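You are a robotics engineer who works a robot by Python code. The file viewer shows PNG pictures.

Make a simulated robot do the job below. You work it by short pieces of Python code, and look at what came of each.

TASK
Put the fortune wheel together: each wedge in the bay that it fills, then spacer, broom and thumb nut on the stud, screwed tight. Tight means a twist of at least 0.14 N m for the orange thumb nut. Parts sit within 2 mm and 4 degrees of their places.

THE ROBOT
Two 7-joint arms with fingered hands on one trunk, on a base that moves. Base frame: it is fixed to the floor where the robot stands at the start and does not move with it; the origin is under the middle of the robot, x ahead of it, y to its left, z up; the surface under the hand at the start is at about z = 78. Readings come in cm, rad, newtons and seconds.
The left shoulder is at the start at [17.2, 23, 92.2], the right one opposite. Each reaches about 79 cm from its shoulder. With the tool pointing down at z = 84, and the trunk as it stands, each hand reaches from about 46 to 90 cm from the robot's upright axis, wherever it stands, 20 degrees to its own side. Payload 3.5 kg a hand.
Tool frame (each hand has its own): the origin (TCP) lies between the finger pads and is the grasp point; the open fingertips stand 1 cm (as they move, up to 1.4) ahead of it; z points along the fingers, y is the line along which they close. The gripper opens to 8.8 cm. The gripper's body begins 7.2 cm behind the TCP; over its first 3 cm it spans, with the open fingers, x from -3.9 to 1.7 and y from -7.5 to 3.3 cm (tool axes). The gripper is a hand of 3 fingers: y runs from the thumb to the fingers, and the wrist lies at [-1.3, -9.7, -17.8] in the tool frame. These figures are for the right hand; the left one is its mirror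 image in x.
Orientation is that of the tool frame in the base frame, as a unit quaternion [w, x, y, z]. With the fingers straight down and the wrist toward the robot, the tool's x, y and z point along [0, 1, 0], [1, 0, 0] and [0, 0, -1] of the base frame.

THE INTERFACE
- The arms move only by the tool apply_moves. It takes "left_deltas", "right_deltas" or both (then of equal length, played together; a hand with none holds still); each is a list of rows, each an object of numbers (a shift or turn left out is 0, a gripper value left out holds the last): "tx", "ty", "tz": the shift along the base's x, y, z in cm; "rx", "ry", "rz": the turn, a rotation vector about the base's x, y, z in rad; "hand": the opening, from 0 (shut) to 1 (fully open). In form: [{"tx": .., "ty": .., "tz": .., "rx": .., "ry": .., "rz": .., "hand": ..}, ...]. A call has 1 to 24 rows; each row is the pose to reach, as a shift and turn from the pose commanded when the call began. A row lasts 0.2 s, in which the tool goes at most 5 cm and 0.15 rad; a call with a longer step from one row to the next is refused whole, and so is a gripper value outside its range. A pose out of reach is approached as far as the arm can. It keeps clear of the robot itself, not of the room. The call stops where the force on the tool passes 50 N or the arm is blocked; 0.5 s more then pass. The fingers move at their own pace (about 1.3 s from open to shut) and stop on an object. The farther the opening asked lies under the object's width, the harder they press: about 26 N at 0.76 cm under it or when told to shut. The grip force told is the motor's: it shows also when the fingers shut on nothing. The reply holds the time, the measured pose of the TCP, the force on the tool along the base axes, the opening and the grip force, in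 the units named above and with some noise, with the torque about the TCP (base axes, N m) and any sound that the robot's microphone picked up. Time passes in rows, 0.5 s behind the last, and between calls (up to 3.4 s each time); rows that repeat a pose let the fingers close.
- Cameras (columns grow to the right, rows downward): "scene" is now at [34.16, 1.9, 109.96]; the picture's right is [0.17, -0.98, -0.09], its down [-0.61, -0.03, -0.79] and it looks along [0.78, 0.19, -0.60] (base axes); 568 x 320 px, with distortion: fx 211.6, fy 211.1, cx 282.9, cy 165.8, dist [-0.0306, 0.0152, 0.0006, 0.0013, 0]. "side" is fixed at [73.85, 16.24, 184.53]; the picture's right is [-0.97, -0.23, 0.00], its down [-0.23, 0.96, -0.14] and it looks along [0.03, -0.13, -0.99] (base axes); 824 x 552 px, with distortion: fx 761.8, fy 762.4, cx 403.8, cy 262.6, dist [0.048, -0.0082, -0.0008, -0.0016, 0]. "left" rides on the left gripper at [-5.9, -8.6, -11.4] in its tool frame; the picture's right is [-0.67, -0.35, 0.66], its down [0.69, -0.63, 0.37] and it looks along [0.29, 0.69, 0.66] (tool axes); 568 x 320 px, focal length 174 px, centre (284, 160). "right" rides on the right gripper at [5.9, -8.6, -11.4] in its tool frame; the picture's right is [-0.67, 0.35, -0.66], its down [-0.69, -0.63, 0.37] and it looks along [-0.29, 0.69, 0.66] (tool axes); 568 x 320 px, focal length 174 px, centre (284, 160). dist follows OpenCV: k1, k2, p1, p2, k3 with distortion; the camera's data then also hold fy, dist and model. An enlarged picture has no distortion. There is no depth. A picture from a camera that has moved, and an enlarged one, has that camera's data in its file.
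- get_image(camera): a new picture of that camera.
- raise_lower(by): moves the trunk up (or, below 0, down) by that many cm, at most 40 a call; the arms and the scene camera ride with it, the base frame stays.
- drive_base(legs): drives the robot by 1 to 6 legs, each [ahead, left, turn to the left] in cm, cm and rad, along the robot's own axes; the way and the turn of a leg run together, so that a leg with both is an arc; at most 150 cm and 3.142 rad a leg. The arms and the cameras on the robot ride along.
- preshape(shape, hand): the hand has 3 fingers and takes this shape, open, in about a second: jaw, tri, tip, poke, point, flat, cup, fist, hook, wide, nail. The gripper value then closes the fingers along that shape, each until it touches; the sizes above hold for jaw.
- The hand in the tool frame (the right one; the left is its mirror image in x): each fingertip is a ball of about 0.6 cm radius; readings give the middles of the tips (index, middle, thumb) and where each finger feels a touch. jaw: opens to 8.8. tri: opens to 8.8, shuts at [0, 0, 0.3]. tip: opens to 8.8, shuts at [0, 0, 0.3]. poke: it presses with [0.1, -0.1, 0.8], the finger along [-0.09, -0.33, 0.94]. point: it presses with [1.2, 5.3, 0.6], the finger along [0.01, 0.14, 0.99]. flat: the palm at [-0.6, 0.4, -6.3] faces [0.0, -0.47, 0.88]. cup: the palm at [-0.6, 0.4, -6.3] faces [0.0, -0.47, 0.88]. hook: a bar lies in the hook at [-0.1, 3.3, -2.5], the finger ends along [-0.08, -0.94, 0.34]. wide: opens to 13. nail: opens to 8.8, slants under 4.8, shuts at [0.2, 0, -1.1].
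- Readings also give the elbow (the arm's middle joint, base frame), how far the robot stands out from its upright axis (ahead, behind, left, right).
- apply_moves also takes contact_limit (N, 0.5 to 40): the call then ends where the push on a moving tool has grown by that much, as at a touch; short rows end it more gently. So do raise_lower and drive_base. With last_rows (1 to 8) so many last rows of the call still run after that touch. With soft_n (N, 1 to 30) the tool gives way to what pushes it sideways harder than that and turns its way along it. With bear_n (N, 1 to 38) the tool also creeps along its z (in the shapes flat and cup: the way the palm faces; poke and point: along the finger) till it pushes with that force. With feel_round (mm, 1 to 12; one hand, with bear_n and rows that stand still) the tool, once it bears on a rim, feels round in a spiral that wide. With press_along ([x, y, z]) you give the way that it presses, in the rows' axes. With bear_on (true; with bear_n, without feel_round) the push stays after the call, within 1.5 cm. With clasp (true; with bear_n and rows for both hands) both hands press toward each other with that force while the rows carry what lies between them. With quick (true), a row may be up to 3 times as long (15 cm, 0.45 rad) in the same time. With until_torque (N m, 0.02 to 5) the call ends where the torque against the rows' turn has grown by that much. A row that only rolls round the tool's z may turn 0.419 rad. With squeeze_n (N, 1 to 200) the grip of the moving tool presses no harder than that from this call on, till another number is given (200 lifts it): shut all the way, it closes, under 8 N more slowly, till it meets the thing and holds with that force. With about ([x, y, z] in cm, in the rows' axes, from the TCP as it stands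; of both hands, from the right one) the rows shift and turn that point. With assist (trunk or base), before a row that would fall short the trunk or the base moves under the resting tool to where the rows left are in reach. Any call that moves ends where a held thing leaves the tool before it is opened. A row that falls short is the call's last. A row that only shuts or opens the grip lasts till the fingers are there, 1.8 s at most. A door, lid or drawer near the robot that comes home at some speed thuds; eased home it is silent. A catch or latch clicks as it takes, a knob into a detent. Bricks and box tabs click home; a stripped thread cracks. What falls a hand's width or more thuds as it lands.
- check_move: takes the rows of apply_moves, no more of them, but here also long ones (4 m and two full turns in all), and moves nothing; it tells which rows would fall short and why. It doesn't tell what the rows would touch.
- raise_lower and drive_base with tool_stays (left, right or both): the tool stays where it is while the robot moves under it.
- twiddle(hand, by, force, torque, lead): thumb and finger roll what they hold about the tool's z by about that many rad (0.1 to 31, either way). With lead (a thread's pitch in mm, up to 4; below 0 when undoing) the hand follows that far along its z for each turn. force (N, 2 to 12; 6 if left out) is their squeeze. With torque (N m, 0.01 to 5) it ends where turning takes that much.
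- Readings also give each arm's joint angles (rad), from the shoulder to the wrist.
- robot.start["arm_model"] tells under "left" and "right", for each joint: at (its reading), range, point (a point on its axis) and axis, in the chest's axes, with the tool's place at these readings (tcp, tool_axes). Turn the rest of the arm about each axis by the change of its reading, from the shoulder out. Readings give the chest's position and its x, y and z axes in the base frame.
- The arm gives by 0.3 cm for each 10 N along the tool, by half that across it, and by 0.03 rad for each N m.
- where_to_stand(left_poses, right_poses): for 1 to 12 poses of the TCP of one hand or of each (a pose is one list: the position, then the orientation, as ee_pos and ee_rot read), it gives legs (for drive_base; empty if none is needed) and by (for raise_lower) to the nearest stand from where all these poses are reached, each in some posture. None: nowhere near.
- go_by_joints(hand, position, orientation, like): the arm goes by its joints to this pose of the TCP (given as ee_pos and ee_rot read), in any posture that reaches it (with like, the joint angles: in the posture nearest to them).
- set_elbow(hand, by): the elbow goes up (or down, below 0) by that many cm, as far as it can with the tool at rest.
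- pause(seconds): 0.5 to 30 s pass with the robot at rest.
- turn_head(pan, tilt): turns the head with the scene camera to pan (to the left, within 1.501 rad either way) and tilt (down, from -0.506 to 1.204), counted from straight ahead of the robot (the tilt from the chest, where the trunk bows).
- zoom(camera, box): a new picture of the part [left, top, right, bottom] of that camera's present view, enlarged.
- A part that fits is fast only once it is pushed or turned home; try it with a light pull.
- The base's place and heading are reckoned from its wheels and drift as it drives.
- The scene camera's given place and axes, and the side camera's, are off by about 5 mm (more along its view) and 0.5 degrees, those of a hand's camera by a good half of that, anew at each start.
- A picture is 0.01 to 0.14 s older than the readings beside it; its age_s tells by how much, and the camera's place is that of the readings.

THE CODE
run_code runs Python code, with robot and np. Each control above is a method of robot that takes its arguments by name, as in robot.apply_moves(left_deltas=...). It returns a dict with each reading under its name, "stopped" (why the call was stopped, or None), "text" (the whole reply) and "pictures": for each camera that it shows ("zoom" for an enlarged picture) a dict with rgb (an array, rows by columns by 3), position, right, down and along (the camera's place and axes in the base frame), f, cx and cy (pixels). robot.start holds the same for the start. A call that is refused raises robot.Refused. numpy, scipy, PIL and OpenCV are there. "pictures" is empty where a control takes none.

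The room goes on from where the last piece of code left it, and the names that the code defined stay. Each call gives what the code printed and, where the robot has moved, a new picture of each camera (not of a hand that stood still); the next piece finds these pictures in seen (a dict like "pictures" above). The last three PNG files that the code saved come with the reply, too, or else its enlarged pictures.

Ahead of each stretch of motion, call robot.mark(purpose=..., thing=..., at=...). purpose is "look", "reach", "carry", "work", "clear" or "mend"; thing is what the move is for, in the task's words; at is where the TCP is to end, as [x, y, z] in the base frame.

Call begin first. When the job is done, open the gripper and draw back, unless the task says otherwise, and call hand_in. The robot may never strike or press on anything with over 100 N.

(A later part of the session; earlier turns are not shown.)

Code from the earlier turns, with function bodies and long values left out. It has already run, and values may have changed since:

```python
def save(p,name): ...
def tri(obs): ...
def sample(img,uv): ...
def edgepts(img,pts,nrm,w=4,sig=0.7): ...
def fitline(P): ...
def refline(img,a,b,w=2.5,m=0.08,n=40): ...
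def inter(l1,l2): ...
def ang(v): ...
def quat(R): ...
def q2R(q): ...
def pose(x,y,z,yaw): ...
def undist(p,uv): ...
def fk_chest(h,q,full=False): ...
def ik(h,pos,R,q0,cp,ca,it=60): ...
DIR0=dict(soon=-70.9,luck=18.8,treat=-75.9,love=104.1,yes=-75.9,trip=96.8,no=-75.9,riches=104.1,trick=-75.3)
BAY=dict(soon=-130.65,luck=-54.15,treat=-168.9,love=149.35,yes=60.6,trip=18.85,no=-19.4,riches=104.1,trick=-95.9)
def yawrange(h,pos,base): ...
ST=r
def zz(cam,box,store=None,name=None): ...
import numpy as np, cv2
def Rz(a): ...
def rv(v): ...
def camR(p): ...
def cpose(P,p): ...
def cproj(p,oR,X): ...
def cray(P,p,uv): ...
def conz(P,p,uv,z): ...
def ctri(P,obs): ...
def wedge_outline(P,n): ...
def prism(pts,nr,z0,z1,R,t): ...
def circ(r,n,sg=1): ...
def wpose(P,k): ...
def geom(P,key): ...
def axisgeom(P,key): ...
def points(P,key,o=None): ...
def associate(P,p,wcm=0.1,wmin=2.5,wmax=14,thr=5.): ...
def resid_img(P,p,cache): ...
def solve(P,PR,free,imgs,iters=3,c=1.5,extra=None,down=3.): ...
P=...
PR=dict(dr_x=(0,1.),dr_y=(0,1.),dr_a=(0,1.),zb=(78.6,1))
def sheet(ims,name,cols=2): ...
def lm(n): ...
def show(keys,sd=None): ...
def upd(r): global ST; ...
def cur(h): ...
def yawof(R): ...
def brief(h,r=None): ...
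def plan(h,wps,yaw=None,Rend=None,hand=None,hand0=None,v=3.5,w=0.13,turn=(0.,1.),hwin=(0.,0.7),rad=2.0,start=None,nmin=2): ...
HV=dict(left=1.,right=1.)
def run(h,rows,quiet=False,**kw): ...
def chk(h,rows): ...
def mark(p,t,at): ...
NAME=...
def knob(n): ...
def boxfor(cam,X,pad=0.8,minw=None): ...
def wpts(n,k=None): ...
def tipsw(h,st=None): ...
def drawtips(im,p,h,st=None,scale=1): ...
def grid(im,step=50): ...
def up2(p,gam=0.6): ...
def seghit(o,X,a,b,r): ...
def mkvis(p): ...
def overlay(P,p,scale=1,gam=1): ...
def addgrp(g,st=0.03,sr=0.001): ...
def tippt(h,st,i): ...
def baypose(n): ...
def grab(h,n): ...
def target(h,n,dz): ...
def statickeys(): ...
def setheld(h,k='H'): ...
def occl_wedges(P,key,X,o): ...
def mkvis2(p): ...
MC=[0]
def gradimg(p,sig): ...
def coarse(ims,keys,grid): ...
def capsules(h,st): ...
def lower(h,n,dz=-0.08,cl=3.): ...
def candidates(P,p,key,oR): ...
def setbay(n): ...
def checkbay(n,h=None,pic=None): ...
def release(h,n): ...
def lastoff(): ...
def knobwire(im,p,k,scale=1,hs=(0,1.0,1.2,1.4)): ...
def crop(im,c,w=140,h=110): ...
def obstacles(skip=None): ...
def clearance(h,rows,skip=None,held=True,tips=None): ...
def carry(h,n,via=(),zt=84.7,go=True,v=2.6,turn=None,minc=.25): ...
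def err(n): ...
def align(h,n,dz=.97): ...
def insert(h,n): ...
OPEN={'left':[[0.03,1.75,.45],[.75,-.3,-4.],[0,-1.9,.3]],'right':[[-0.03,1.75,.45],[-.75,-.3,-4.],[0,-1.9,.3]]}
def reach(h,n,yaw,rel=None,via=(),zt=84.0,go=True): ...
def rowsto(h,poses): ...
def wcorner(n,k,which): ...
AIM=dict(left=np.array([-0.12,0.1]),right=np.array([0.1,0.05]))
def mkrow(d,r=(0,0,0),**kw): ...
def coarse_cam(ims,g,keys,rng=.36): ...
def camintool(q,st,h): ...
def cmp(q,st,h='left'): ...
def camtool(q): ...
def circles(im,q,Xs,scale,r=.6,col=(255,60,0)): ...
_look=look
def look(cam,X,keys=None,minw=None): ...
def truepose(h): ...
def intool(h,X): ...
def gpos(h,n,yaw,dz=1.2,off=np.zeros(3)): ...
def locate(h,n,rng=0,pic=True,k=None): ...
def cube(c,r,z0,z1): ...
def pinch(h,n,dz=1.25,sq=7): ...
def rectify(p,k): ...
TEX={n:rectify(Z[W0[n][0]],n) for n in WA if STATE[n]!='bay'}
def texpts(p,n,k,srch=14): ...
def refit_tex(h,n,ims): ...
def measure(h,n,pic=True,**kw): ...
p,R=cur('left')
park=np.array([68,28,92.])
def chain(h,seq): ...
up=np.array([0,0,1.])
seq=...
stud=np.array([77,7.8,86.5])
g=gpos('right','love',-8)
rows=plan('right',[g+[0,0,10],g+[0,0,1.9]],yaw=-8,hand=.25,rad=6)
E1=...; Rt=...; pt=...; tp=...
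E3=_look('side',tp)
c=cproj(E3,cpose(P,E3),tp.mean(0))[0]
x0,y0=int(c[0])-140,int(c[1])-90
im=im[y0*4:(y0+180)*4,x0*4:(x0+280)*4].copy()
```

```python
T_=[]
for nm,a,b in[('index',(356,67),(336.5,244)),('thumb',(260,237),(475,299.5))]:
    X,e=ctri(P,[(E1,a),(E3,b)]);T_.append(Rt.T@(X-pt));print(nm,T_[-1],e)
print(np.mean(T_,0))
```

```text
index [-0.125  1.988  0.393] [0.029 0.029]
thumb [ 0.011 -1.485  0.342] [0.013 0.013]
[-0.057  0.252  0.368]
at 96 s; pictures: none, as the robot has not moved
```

```python
AIM['right']=np.array([-0.01,0.25])
if pinch('right','love'):
    rows,ok=carry('right','love',via=[(70.5,4)])
    if ok: M=measure('right','love',rng=.3)
```

```text
love_x=75.305(0.012) love_y=-15.671(0.009) love_a=104.441(0.204)
   hand cam off [-0.128  0.013 -0.087] [0.001 0.001 0.   ] med [0.27, 0.47, 0.55, 0.23, 0.43] true-reading [-0.029  0.009 -0.165] knob in tool [0.089 0.279 1.176]
at grasp: knob in tool [0.089 0.279 1.176] None [-0.6, 0.5, 0.3]
right t 98.6 stop None pos [ 75.05 -15.69  80.78] yaw -7.62 z [-0.    -0.006 -1.   ] F [-0.8, -1.1, -0.7] T [0.0, -0.02, 0.01] w 0.67 gf 7.0 tips [[0.03, 1.07, 0.43], [-0.67, -0.32, -4.44], [0.01, -0.87, 0.3]]
    right_touch: [[0.1, 0.64, 0.43], -, [0.13, -0.52, 0.29]] | right joints allow a turn about the tool's z of: [5.411, -0.175]
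wedge-bay: radial -16.257 tang 21.013 dz -1.141 ang -45.19 roll 0.58 pitch -1.90 deg med [0.39, 0.44, None, 0.42, 0.53]
   hand cam off [-0.134  0.022 -0.069] [0.001 0.001 0.   ] knob in tool [0.163 0.363 1.096] [-0.009  0.035 -0.999] az -22.46
TEX [9, 8, 6, 6, 9] radial -16.246 tang 20.997 dz -1.111 ang -45.23 roll 0.78 pitch -2.31 knob in tool [0.177 0.348 1.05 ] [-0.008  0.043 -0.999] sd [0.009 0.006 0.023 0.15  0.006 0.005]
knob in tool [0.177 0.348 1.05 ] CHECK
at 99 s; pictures: scene, right, side, a.png
```

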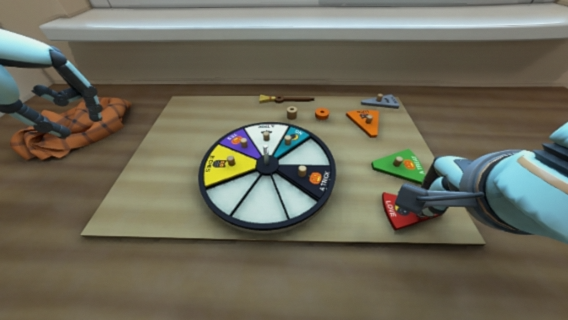

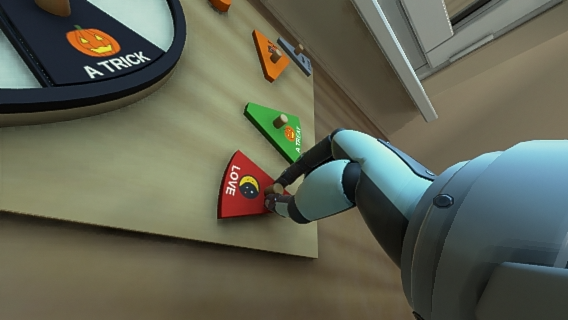

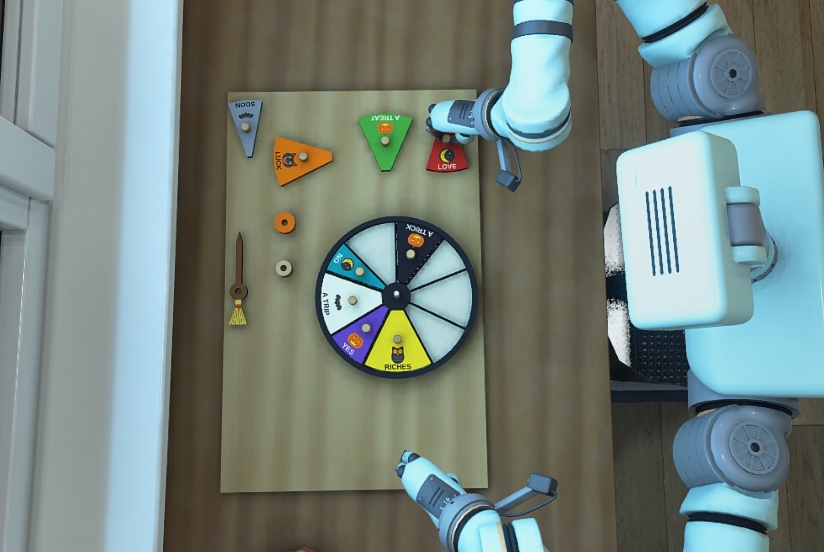

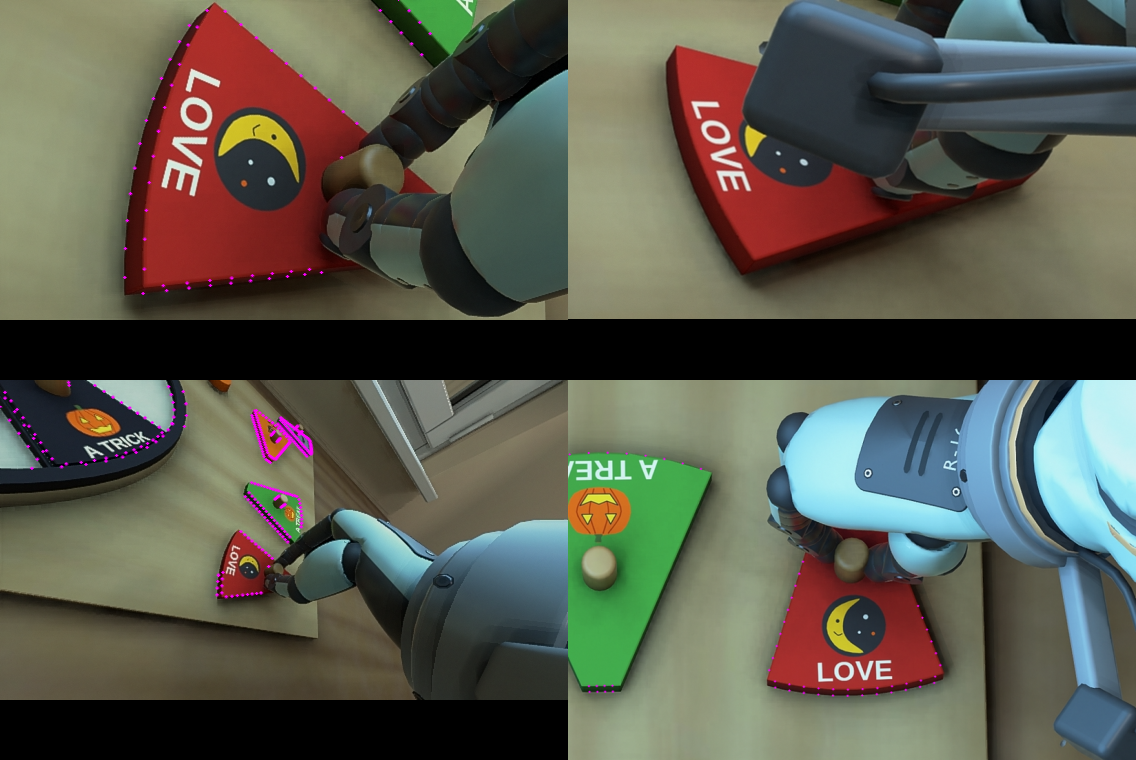

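```python
def topview(h,X,name='a.png',cam='side',w=140,hh=90):
    q=_look(cam,X);c=cproj(q,cpose(P,q),X)[0];H,W=q['rgb'].shape[:2]
    im=(255*(cv2.resize(q['rgb'],None,fx=4,fy=4,interpolation=cv2.INTER_CUBIC)/255.)**.5).astype(np.uint8)
    x0,y0=int(np.clip(c[0]-w,0,W-2*w)),int(np.clip(c[1]-hh,0,H-2*hh));im=im[y0*4:(y0+2*hh)*4,x0*4:(x0+2*w)*4].copy()
    for x in range(0,2*w,20): cv2.putText(im,str(x+x0),(x*4+2,12),0,.4,(255,255,0),1);cv2.line(im,(x*4,0),(x*4,16),(255,255,0),1)
    for y in range(0,2*hh,20): cv2.putText(im,str(y+y0),(2,y*4+24),0,.4,(255,255,0),1);cv2.line(im,(0,y*4),(16,y*4),(255,255,0),1)
    save(im,name);return q,(x0,y0)
print(topview('right',wpose(P,'H')[1]+[0,0,.8])[1])
```

```text
(278, 187)
at 99 s; pictures: a.png
```

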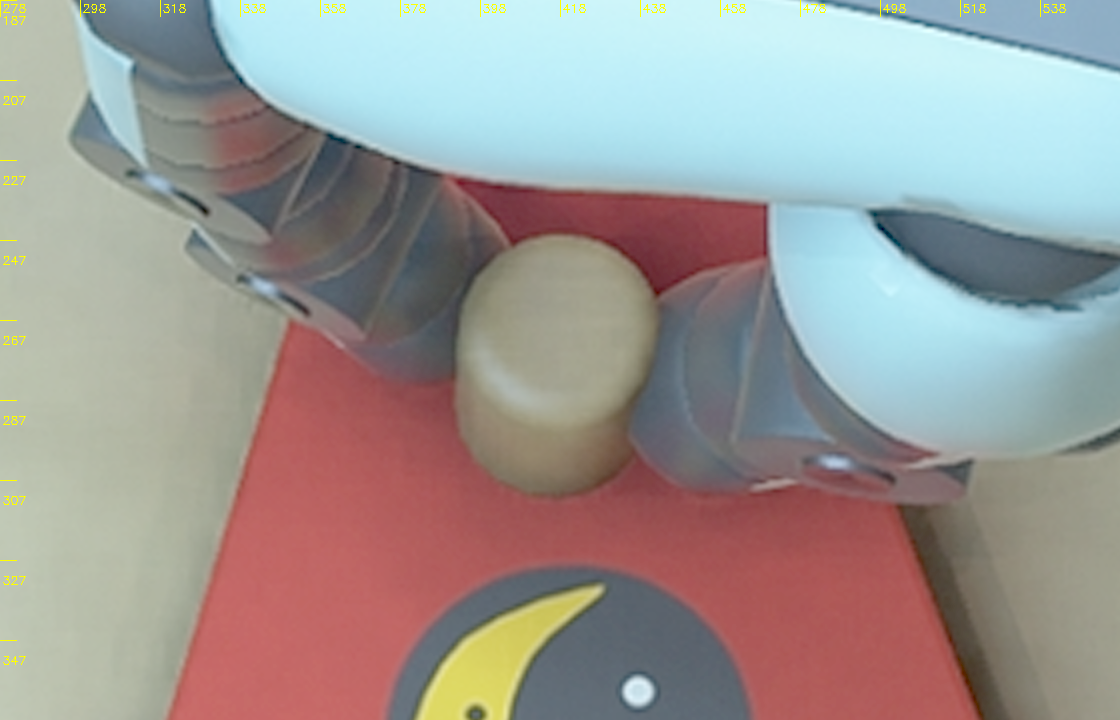

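```python
r=upd(robot.pause(seconds=1.5));brief('right')
M=measure('right','love',near=False,rng=0,pic=False)
```

```text
right t 100.1 stop None pos [ 75.05 -15.69  80.77] yaw -7.62 z [-0.    -0.006 -1.   ] F [-1.0, -0.3, -0.4] T [0.01, 0.02, 0.02] w 0.73 gf 7.5 tips [[-0.02, 0.91, 0.32], [-0.69, -0.31, -4.84], [0.05, -1.02, 0.19]]
    left_mean force: [0.17, 0.21, 0.17] | right_mean force: [0.2, 0.01, 0.02] | right_touch: [[0.03, 0.62, 0.28], -, [0.1, -0.52, 0.2]]
wedge-bay: radial -16.250 tang 21.037 dz -1.160 ang -46.07 roll 0.60 pitch -1.06 deg med [0.17, 0.47, 0.91, 0.43, 0.16]
   hand cam off [-0.128  0.019 -0.086] [0.001 0.001 0.   ] knob in tool [0.14  0.33  1.096] [-0.003  0.022 -1.   ] az -21.59
TEX [9, 8, 6, 6, 9] radial -16.247 tang 21.022 dz -1.130 ang -46.16 roll 0.85 pitch -1.33 knob in tool [0.151 0.321 1.056] [-0.001  0.028 -1.   ] sd [0.007 0.006 0.021 0.12  0.005 0.005]
at 100 s; pictures: scene, side, 662_zoom.png, 664_zoom.png, 666_zoom.png
```

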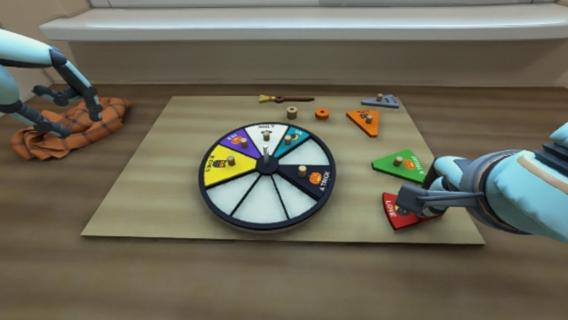

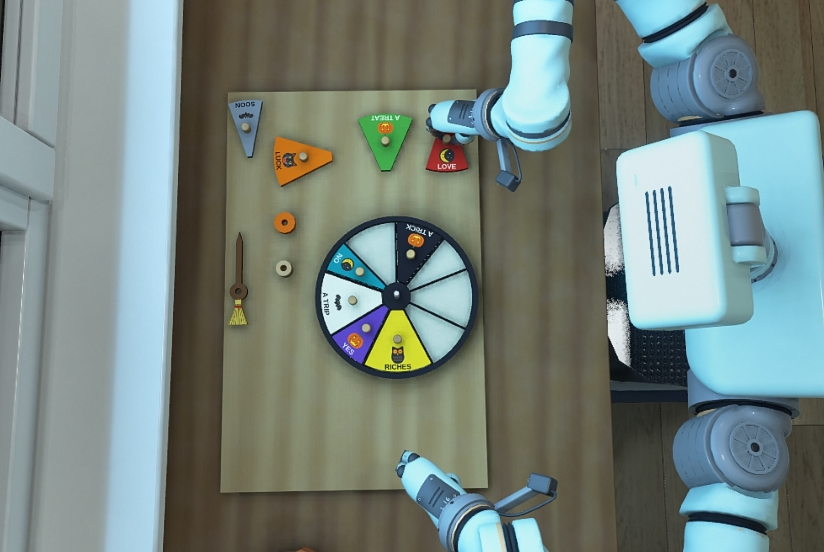

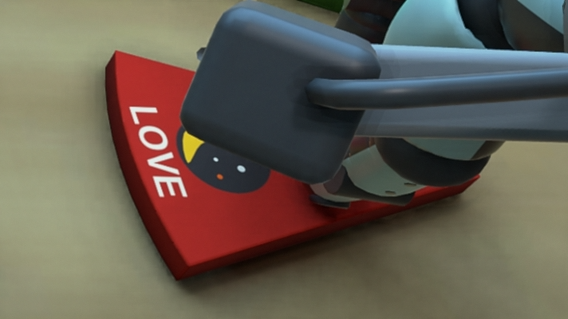

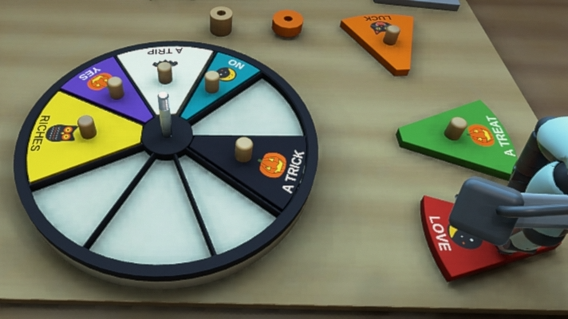

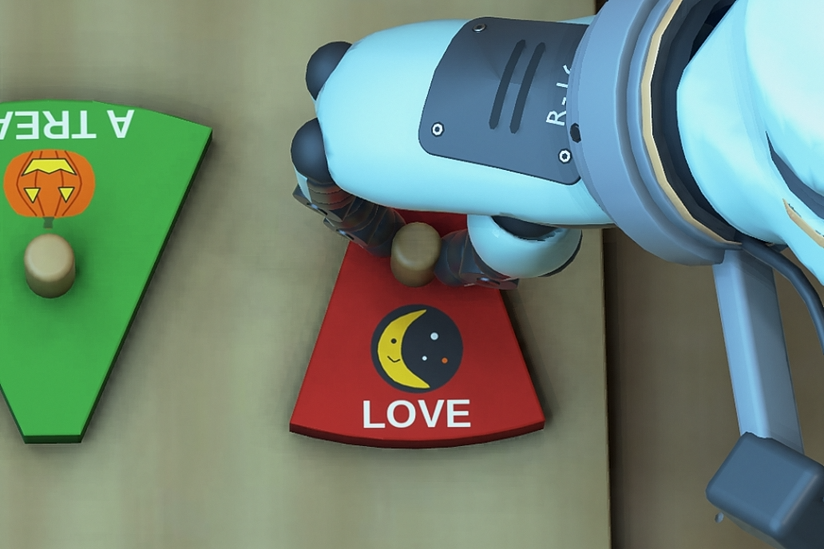

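```python
rows,ok=carry('right','love',via=[(70.5,4)])
if ok: M=measure('right','love',rng=.3)
print(ST['right_joint angles'])
```

```text
15 rows; end yaw 38.5 {'held-wheel': 0.26, 'hand-wheel': 1.33, 'held-stud': 1.42, 'held-trick': 1.7, 'hand-riches': 2.14}
right t 103.5 stop None pos [71.76 10.44 82.81] yaw 38.45 z [ 0.013  0.023 -1.   ] F [0.4, -0.1, 0.8] T [0.02, 0.01, 0.0] w 0.54 gf 2.8 tips [[0.16, 0.97, 0.43], [-0.69, -0.28, -4.66], [0.15, -0.99, 0.23]]
    right_touch: [[0.22, 0.62, 0.42], -, [0.19, -0.51, 0.26]] | right joints allow a turn about the tool's z of: [2.269, -0.698]
wedge-bay: radial 0.105 tang 0.040 dz 0.953 ang 3.31 roll 0.26 pitch 2.70 deg med [0.35, 0.41, 0.23, 0.25, 0.47]
   hand cam off [-0.086  0.043 -0.044] [-0.     0.     0.001] knob in tool [0.227 0.319 1.101] [ 0.055  0.011 -0.998] az -24.98
TEX [9, 9, 9, 9, 8] radial 0.115 tang 0.026 dz 0.961 ang 3.27 roll 0.27 pitch 2.63 knob in tool [0.235 0.325 1.096] [ 0.054  0.012 -0.998] sd [0.005 0.007 0.02  0.117 0.005 0.005]
[2.334, 0.759, -1.379, 1.991, -2.374, 1.592, -2.185]
at 103 s; pictures: scene, right, side, a.png
```

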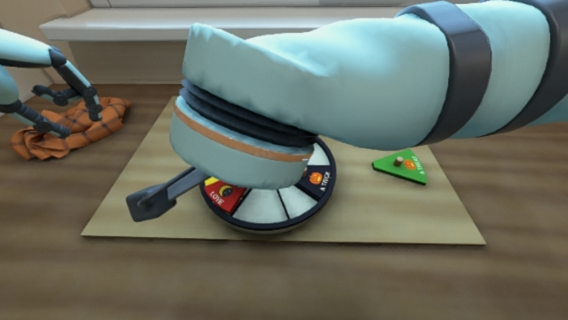

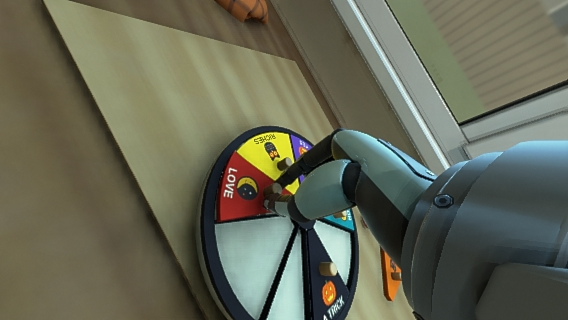

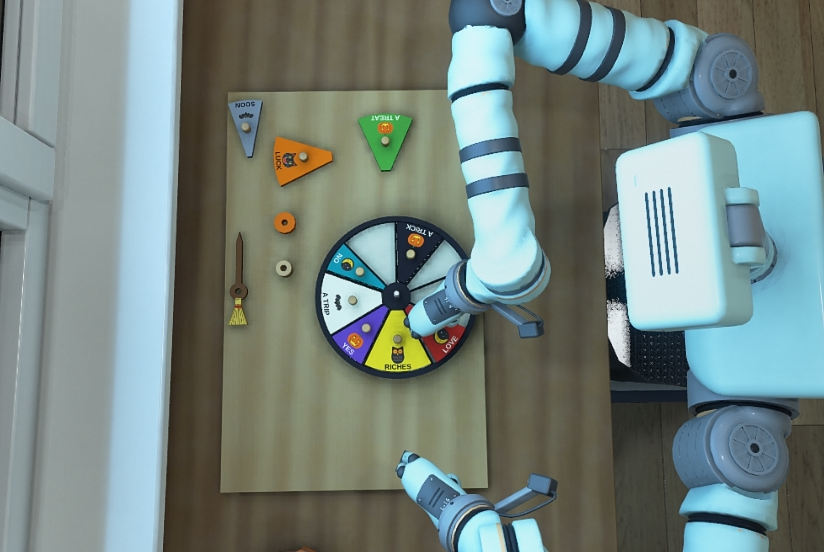

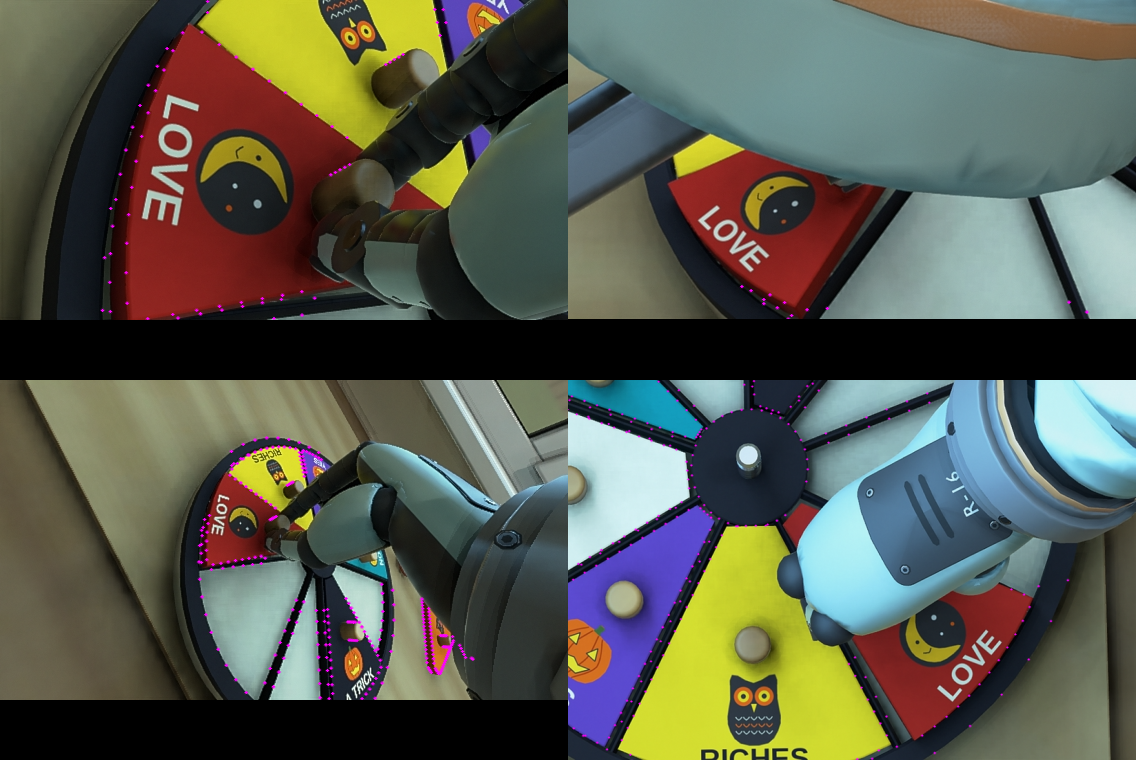

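```python
M=insert('right','love')
```

```text
wedge-bay: radial -0.039 tang -0.015 dz 0.963 ang 0.42 roll 0.08 pitch 0.19 deg med [0.38, 0.44, 0.36, 0.38, 0.45]
   hand cam off [-0.115 -0.001 -0.138] [ 0.002  0.001 -0.001] knob in tool [0.23  0.319 1.117] [ 0.053  0.012 -0.999] az -25.43
TEX [9, 9, 9, 9, 9] radial -0.025 tang -0.021 dz 0.981 ang 0.43 roll 0.14 pitch 0.09 knob in tool [0.245 0.321 1.103] [ 0.052  0.014 -0.999] sd [0.004 0.006 0.02  0.108 0.005 0.005]
to [71.785 10.361 81.758]
right t 106.0 stop None pos [71.74 10.43 81.72] yaw 34.54 z [-0.021  0.054 -0.998] F [-1.0, 0.8, 0.3] T [0.0, -0.03, 0.04] w 0.63 gf 2.6 tips [[0.16, 0.97, 0.43], [-0.7, -0.4, -4.57], [0.15, -0.99, 0.23]]
    right_touch: [[0.22, 0.63, 0.42], -, [0.12, -0.44, 0.29]] | right joints allow a turn about the tool's z of: [5.585, -0.698]
wedge-bay: radial 0.045 tang 0.017 dz 0.008 ang 0.06 roll -0.38 pitch 0.03 deg med [0.44, 0.41, None, 0.13, 0.44]
   hand cam off [-0.078 -0.003 -0.011] [ 0. -0. -0.] knob in tool [0.259 0.33  1.087] [ 0.054  0.007 -0.999] az -25.59
TEX [9, 9, 9, 9, 9] radial 0.054 tang 0.007 dz 0.011 ang 0.04 roll -0.08 pitch -0.09 knob in tool [0.271 0.333 1.085] [ 0.055  0.013 -0.998] sd [0.004 0.006 0.02  0.114 0.005 0.005]
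at 106 s; pictures: scene, right, side, a.png
```

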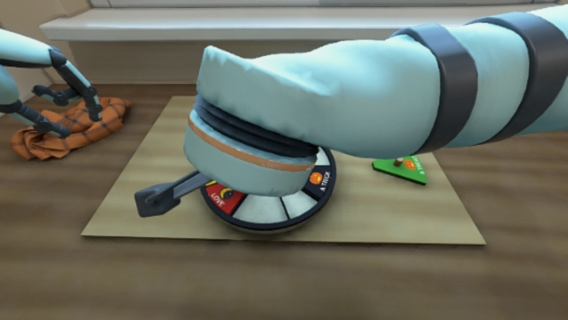

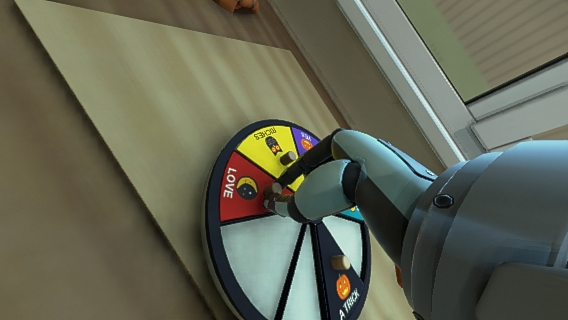

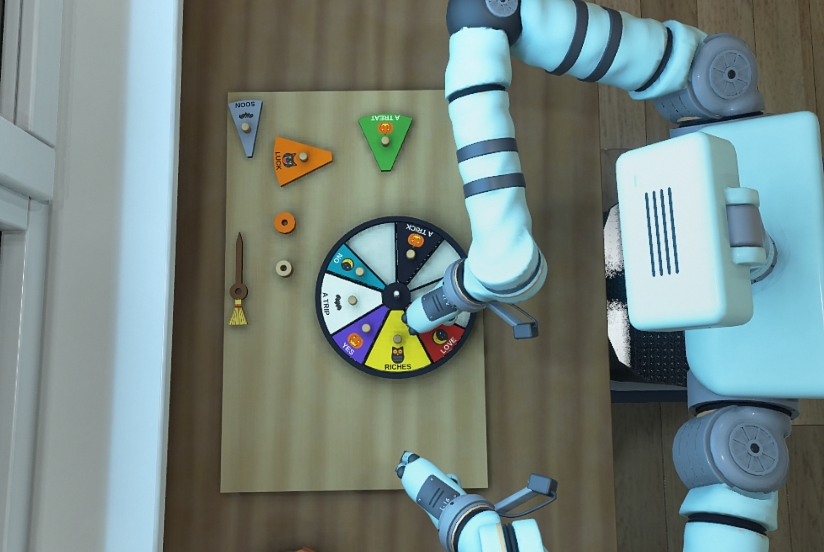

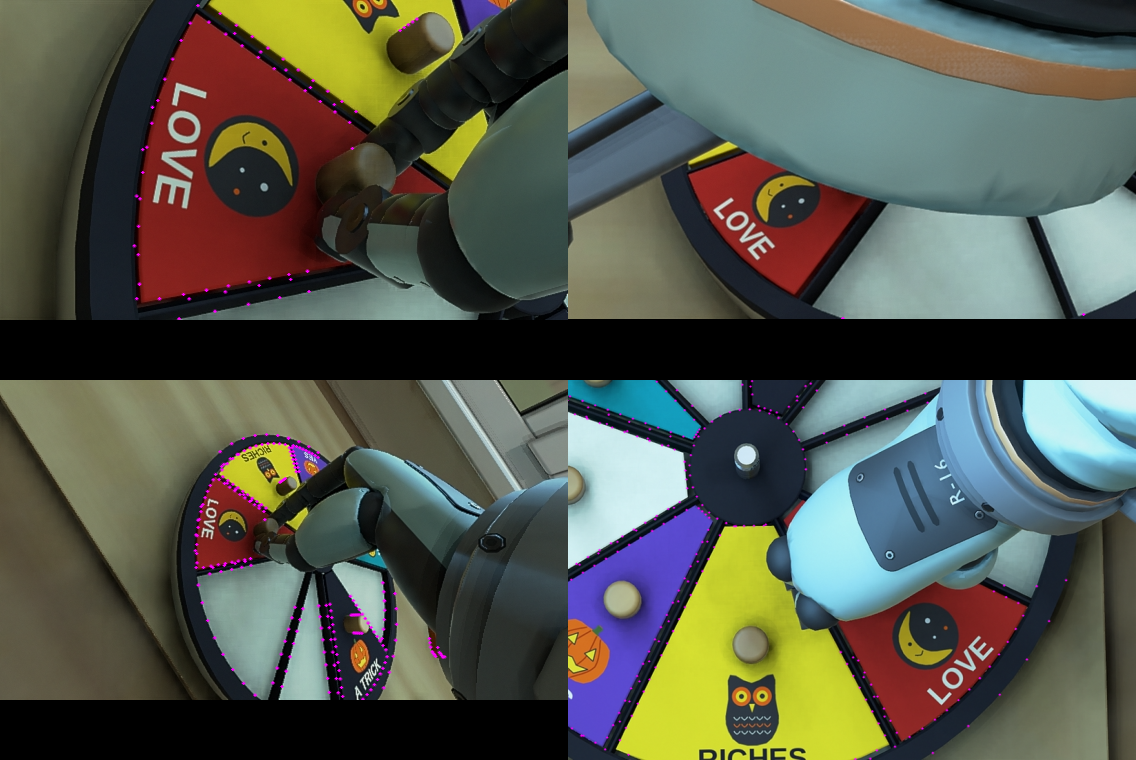

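```python
AIM['right']=np.array([-0.05,0.27])
_checkbay=checkbay
def checkbay(n,pic=None):
    k=n+'@bay';K=statickeys();X=wpts(n,k);hub=points(P,('hub',));rim=points(P,('rim_out',))
    ims=[look('scene',np.vstack([X,hub]),K),look('side',np.vstack([X,hub]),K),look('scene',rim,K)]
    MC[0]+=1;gs='ms%d'%MC[0];fr=addgrp(gs,.05,.001);ims[0]['grp']=ims[2]['grp']=gs
    ps=[k+s for s in('_x','_y','_z','_a','_rx','_ry')]
    for q,s in zip(ps,(.15,.15,.2,1.5,.05,.05)): PR[q]=(P[q],s)
    for p in ims: mkvis2(p)
    for w in(.08,.06,.05):
        for p in ims:
            associate(P,p,w,wmin=1.5)
            if n in TEX: p['pts']=texpts(p,n,k)
        sd,r=solve(P,PR,fr+ps,ims,c=1.2)
    a,t=baypose(n);Rw,tw=wpose(P,k);e=Rz(a).T@(tw-t);tl=Rz(a).T@np.degrees([P[k+'_rx'],P[k+'_ry'],0])
    print(n,'in bay: radial %.3f tang %.3f dz %.3f ang %.2f roll %.2f pitch %.2f'%(*e,(P[k+'_a']-a+180)%360-180,tl[0],tl[1]),'sd',np.array([sd[q] for q in ps]),[len(p.get('pts',[])) for p in ims])
    if pic: sheet([ims[0]['rgb'],cv2.resize(ims[1]['rgb'],(568,380),interpolation=cv2.INTER_AREA)],pic)
    return ims
checkbay('trick')
rows,ok=reach('right','treat',40,rel='love',via=[(72,2)])
if ok:
    I=checkbay('love',pic='b.png');I=checkbay('trick');M=locate('right','treat')
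```

```text
trick in bay: radial 0.005 tang 0.016 dz 0.039 ang 0.09 roll -0.08 pitch -0.02 sd [0.006 0.008 0.043 0.113 0.006 0.007] [9, 9, 9]
12 rows {'hand-wheel': 0.34, 'hand-love': 0.37, 'hand-treat': 0.65, 'hand-riches': 0.92, 'hand-trick': 1.18}
right t 110.2 stop None pos [ 83.69 -13.63  82.39] yaw 39.69 z [ 0.003  0.001 -1.   ] F [0.5, 0.5, -0.3] T [-0.06, 0.0, -0.01] w 2.02 gf 0.0 tips [[0.02, 1.78, 0.38], [-0.68, -0.34, -4.04], [0.1, -1.8, 0.33]]
    right joints allow a turn about the tool's z of: [6.283, -0.175]
   hover target [ 83.58  -13.406  82.248]
love in bay: radial 0.079 tang 0.026 dz 0.015 ang -0.11 roll -0.29 pitch -0.02 sd [0.004 0.005 0.013 0.094 0.005 0.004] [9, 9, 9]
trick in bay: radial 0.007 tang 0.015 dz 0.029 ang 0.12 roll 0.06 pitch 0.22 sd [0.006 0.004 0.015 0.109 0.004 0.005] [9, 9, 9]
treat_x=83.802(0.016) treat_y=-13.269(0.011) treat_a=-75.496(0.137)
   hand cam off [-0.05  -0.144 -0.099] [-0.001  0.001 -0.   ] med [0.28, 0.64, 0.22, 0.65, 0.44] true-reading [-0.046 -0.151 -0.15 ] knob in tool [0.295 0.457 2.79 ]
at 110 s; pictures: scene, right, side, b.png, a.png
```

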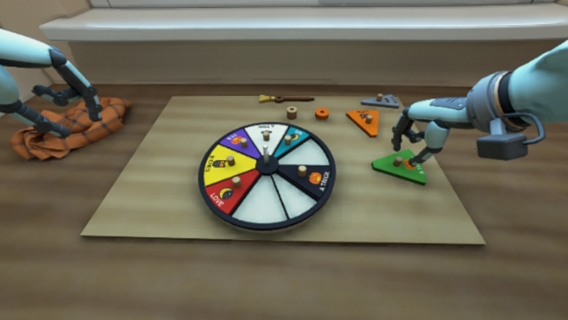

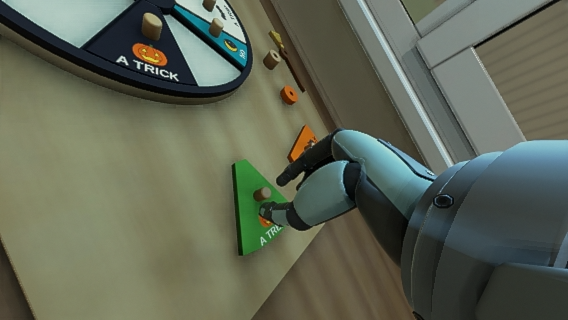

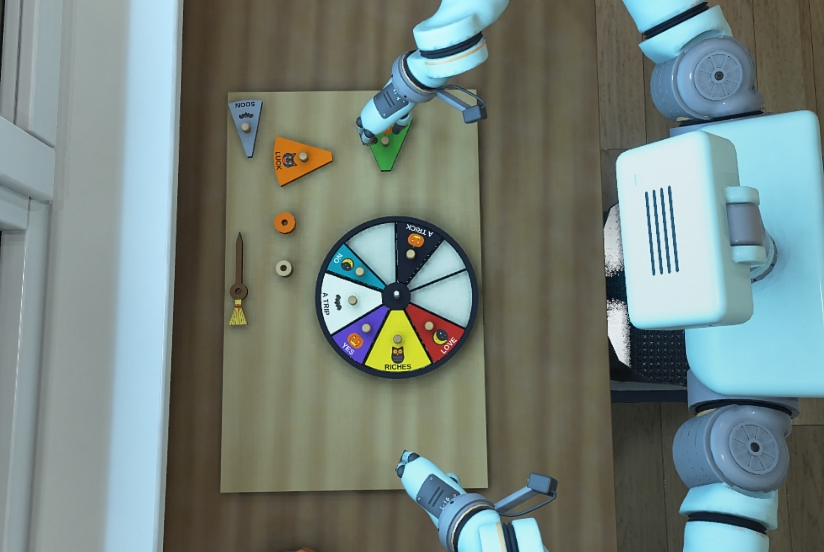

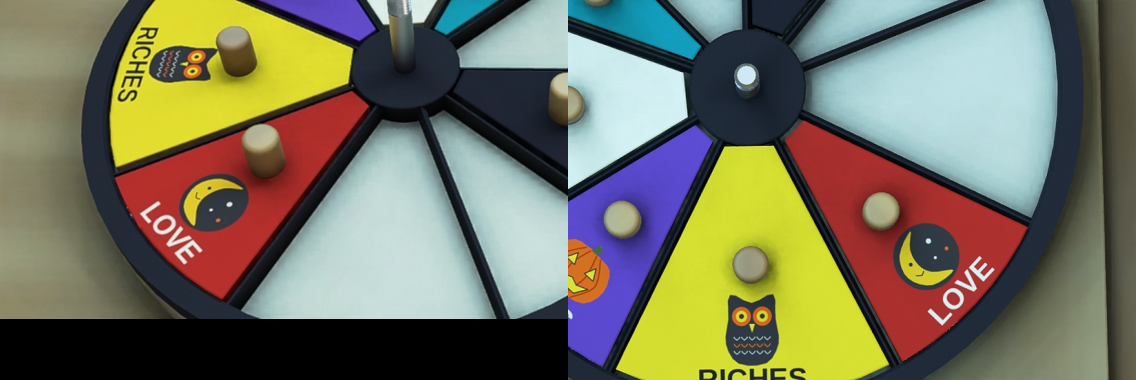

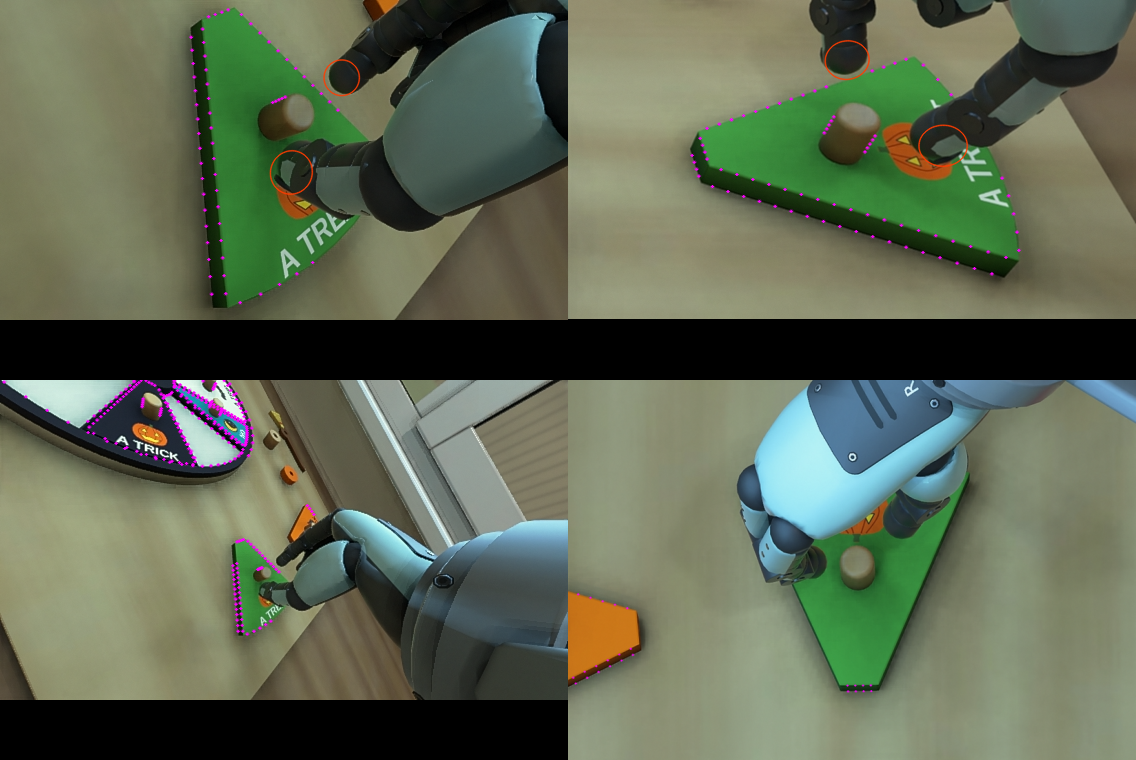

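```python
if pinch('right','treat'):
    rows,ok=carry('right','treat',via=[(70.5,0)])
    if ok: M=measure('right','treat',rng=.3)
```

```text
treat_x=83.803(0.016) treat_y=-13.263(0.011) treat_a=-75.468(0.146)
   hand cam off [-0.082 -0.151 -0.079] [-0.     0.001  0.001] med [0.45, 0.59, 0.3, 0.24, 0.46] true-reading [-0.052 -0.143 -0.073] knob in tool [-0.122  0.244  1.239]
at grasp: knob in tool [-0.122  0.244  1.239] None [0.3, 0.6, 0.6]
right t 112.8 stop None pos [ 83.59 -13.17  80.77] yaw 39.84 z [ 0.  0. -1.] F [0.5, -0.7, 0.7] T [0.0, -0.01, 0.0] w 0.54 gf 7.0 tips [[0.11, 0.69, 0.36], [-0.62, -0.33, -4.41], [-0.01, -1.09, 0.17]]
    left_mean force: [0.0, 0.13, 0.13] | right_mean force: [-0.09, 0.1, 0.38] | right_touch: [[0.09, 0.48, 0.43], -, [0.0, -0.69, 0.25]] | right joints allow a turn about the tool's z of: [6.283, -0.175]
wedge-bay: radial -8.289 tang 21.977 dz -1.132 ang 93.20 roll -0.75 pitch 0.14 deg med [0.32, 0.56, 0.32, 0.43, 0.24]
   hand cam off [-0.09  -0.142 -0.08 ] [-0.001  0.001  0.   ] knob in tool [-0.098  0.176  1.161] [-0.01  -0.008 -1.   ] az -155.16
TEX [5, 4, 2, 2, 0] radial -8.299 tang 21.980 dz -1.140 ang 93.29 roll -0.70 pitch 0.28 knob in tool [-0.099  0.185  1.163] [-0.008 -0.01  -1.   ] sd [0.027 0.014 0.029 0.208 0.004 0.005]
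knob in tool [-0.099  0.185  1.163] good
17 rows; end yaw -53.5 {'held-wheel': 0.26, 'held-trick': 1.19, 'hand-wheel': 1.35, 'held-love': 1.48, 'held-stud': 1.64}
right t 116.6 stop None pos [71.22  6.74 83.01] yaw -53.39 z [-0.014 -0.002 -1.   ] F [0.1, 0.0, -0.4] T [0.01, 0.02, 0.03] w 0.32 gf 6.8 tips [[0.11, 0.69, 0.36], [-0.67, -0.23, -4.87], [-0.01, -1.04, 0.24]]
    right_touch: [[0.07, 0.55, 0.41], -, [0.02, -0.62, 0.22]] | right joints allow a turn about the tool's z of: [4.189, -2.269]
wedge-bay: radial -0.275 tang -0.272 dz 1.048 ang 0.75 roll -0.92 pitch 0.98 deg med [0.41, 0.45, 0.35, 0.5, 0.54]
   hand cam off [ 0.084  0.209 -0.09 ] [-0.001 -0.002 -0.   ] knob in tool [-0.048  0.162  1.199] [-0.035  0.001 -0.999] az -155.92
TEX [5, 5, 7, 7, 0] radial -0.272 tang -0.265 dz 1.048 ang 0.75 roll -0.87 pitch 0.69 knob in tool [-0.053  0.165  1.194] [-0.03   0.002 -1.   ] sd [0.006 0.009 0.014 0.122 0.004 0.004]
at 117 s; pictures: scene, right, side, a.png
```

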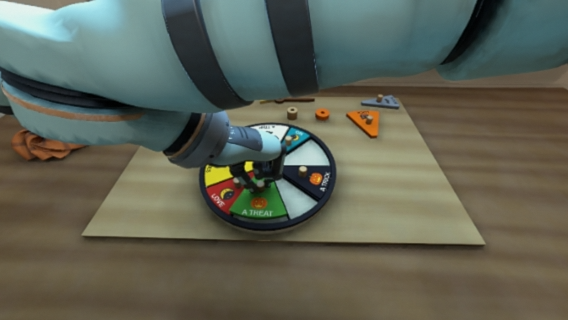

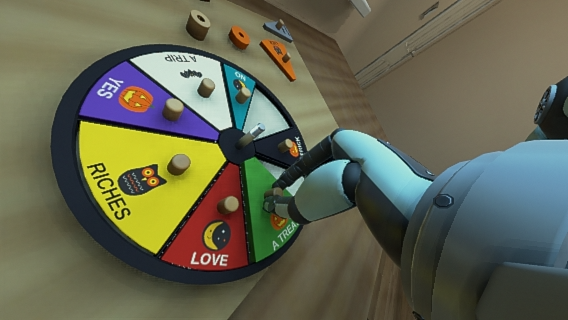

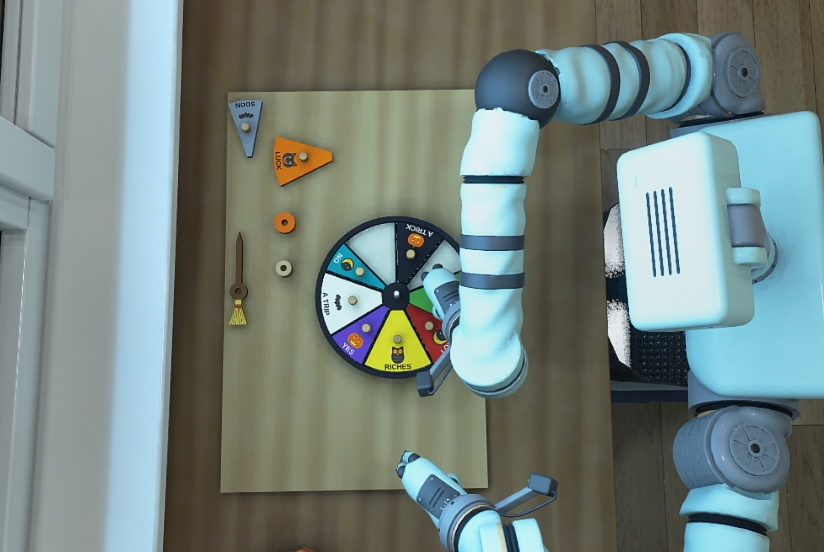

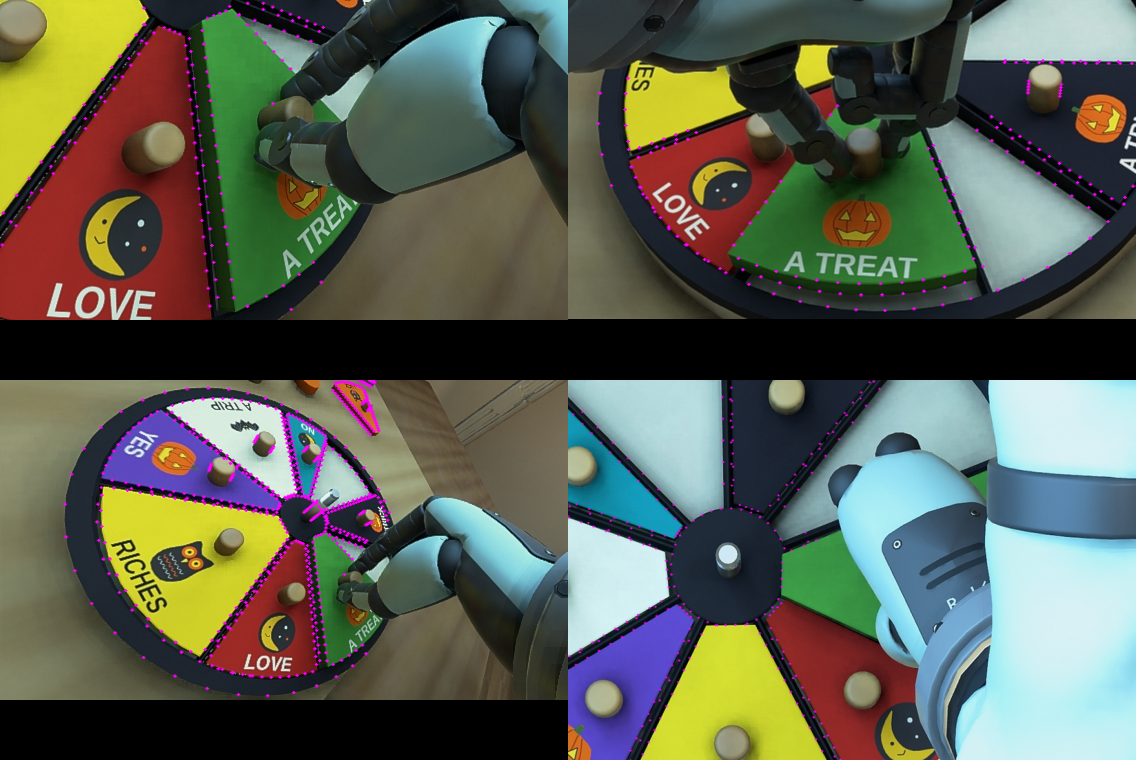

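```python
M=insert('right','treat')
```

```text
wedge-bay: radial -0.002 tang 0.131 dz 0.679 ang 0.88 roll 0.11 pitch 5.74 deg med [0.34, 0.43, 0.49, 0.53, 0.52]
   hand cam off [-0.038  0.301 -0.083] [ 0.001 -0.    -0.001] knob in tool [-0.092  0.313  1.451] [-0.114 -0.042 -0.993] az -156.51
TEX [4, 4, 0, 0, 0] radial 0.009 tang 0.132 dz 0.682 ang 0.77 roll 0.39 pitch 5.45 knob in tool [-0.103  0.308  1.447] [-0.107 -0.045 -0.993] sd [0.016 0.016 0.025 0.293 0.013 0.009]
wedge-bay: radial -0.089 tang -0.009 dz 1.149 ang 0.01 roll 1.58 pitch -0.60 deg med [0.42, 0.45, 0.42, 0.49, 0.54]
   hand cam off [0.005 0.264 0.052] [-0.001 -0.001  0.   ] knob in tool [-0.067  0.264  1.299] [-0.088 -0.062 -0.994] az -156.54
TEX [5, 5, 2, 1, 0] radial -0.057 tang -0.033 dz 1.199 ang -0.15 roll 2.42 pitch -1.79 knob in tool [-0.092  0.222  1.25 ] [-0.063 -0.067 -0.996] sd [0.011 0.012 0.019 0.222 0.006 0.006]
to [71.07   6.487 82.039]
right t 120.5 stop stopped in row 5 (right hand): the force on the tool changed by as much as was asked; the commanded pose now lies on the row's line, as far along as the tool got pos [71.07  6.33 82.15] yaw -54.83 z [-0.097  0.015 -0.995] F [1.1, -1.2, -0.9] T [-0.01, -0.01, -0.02] w 0.39 gf 7.4 tips [[0.11, 0.69, 0.36], [-0.67, -0.23, -4.87], [-0.01, -1.04, 0.24]]
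    right_touch: [[0.07, 0.48, 0.35], -, [0.04, -0.75, 0.36]] | right joints allow a turn about the tool's z of: [4.189, -2.269] | stopped in row 5 (right hand): the force on the tool changed by as much as was asked; the commanded pose now lies on the row's line, as far along as the tool got
wedge-bay: radial 0.035 tang 0.204 dz -0.047 ang 2.73 roll -1.70 pitch 3.41 deg med [0.29, 0.43, 0.62, 0.75, 0.53]
   hand cam off [ 0.042  0.306 -0.045] [-0.001 -0.003 -0.   ] knob in tool [-0.114  0.403  1.459] [-0.136 -0.065 -0.989] az -159.40
TEX [1, 1, 0, 0, 0] radial 0.040 tang 0.212 dz -0.051 ang 2.62 roll -1.49 pitch 3.17 knob in tool [-0.122  0.408  1.463] [-0.131 -0.066 -0.989] sd [0.015 0.015 0.024 0.231 0.01  0.007]
at 120 s; pictures: scene, right, side, a.png
```

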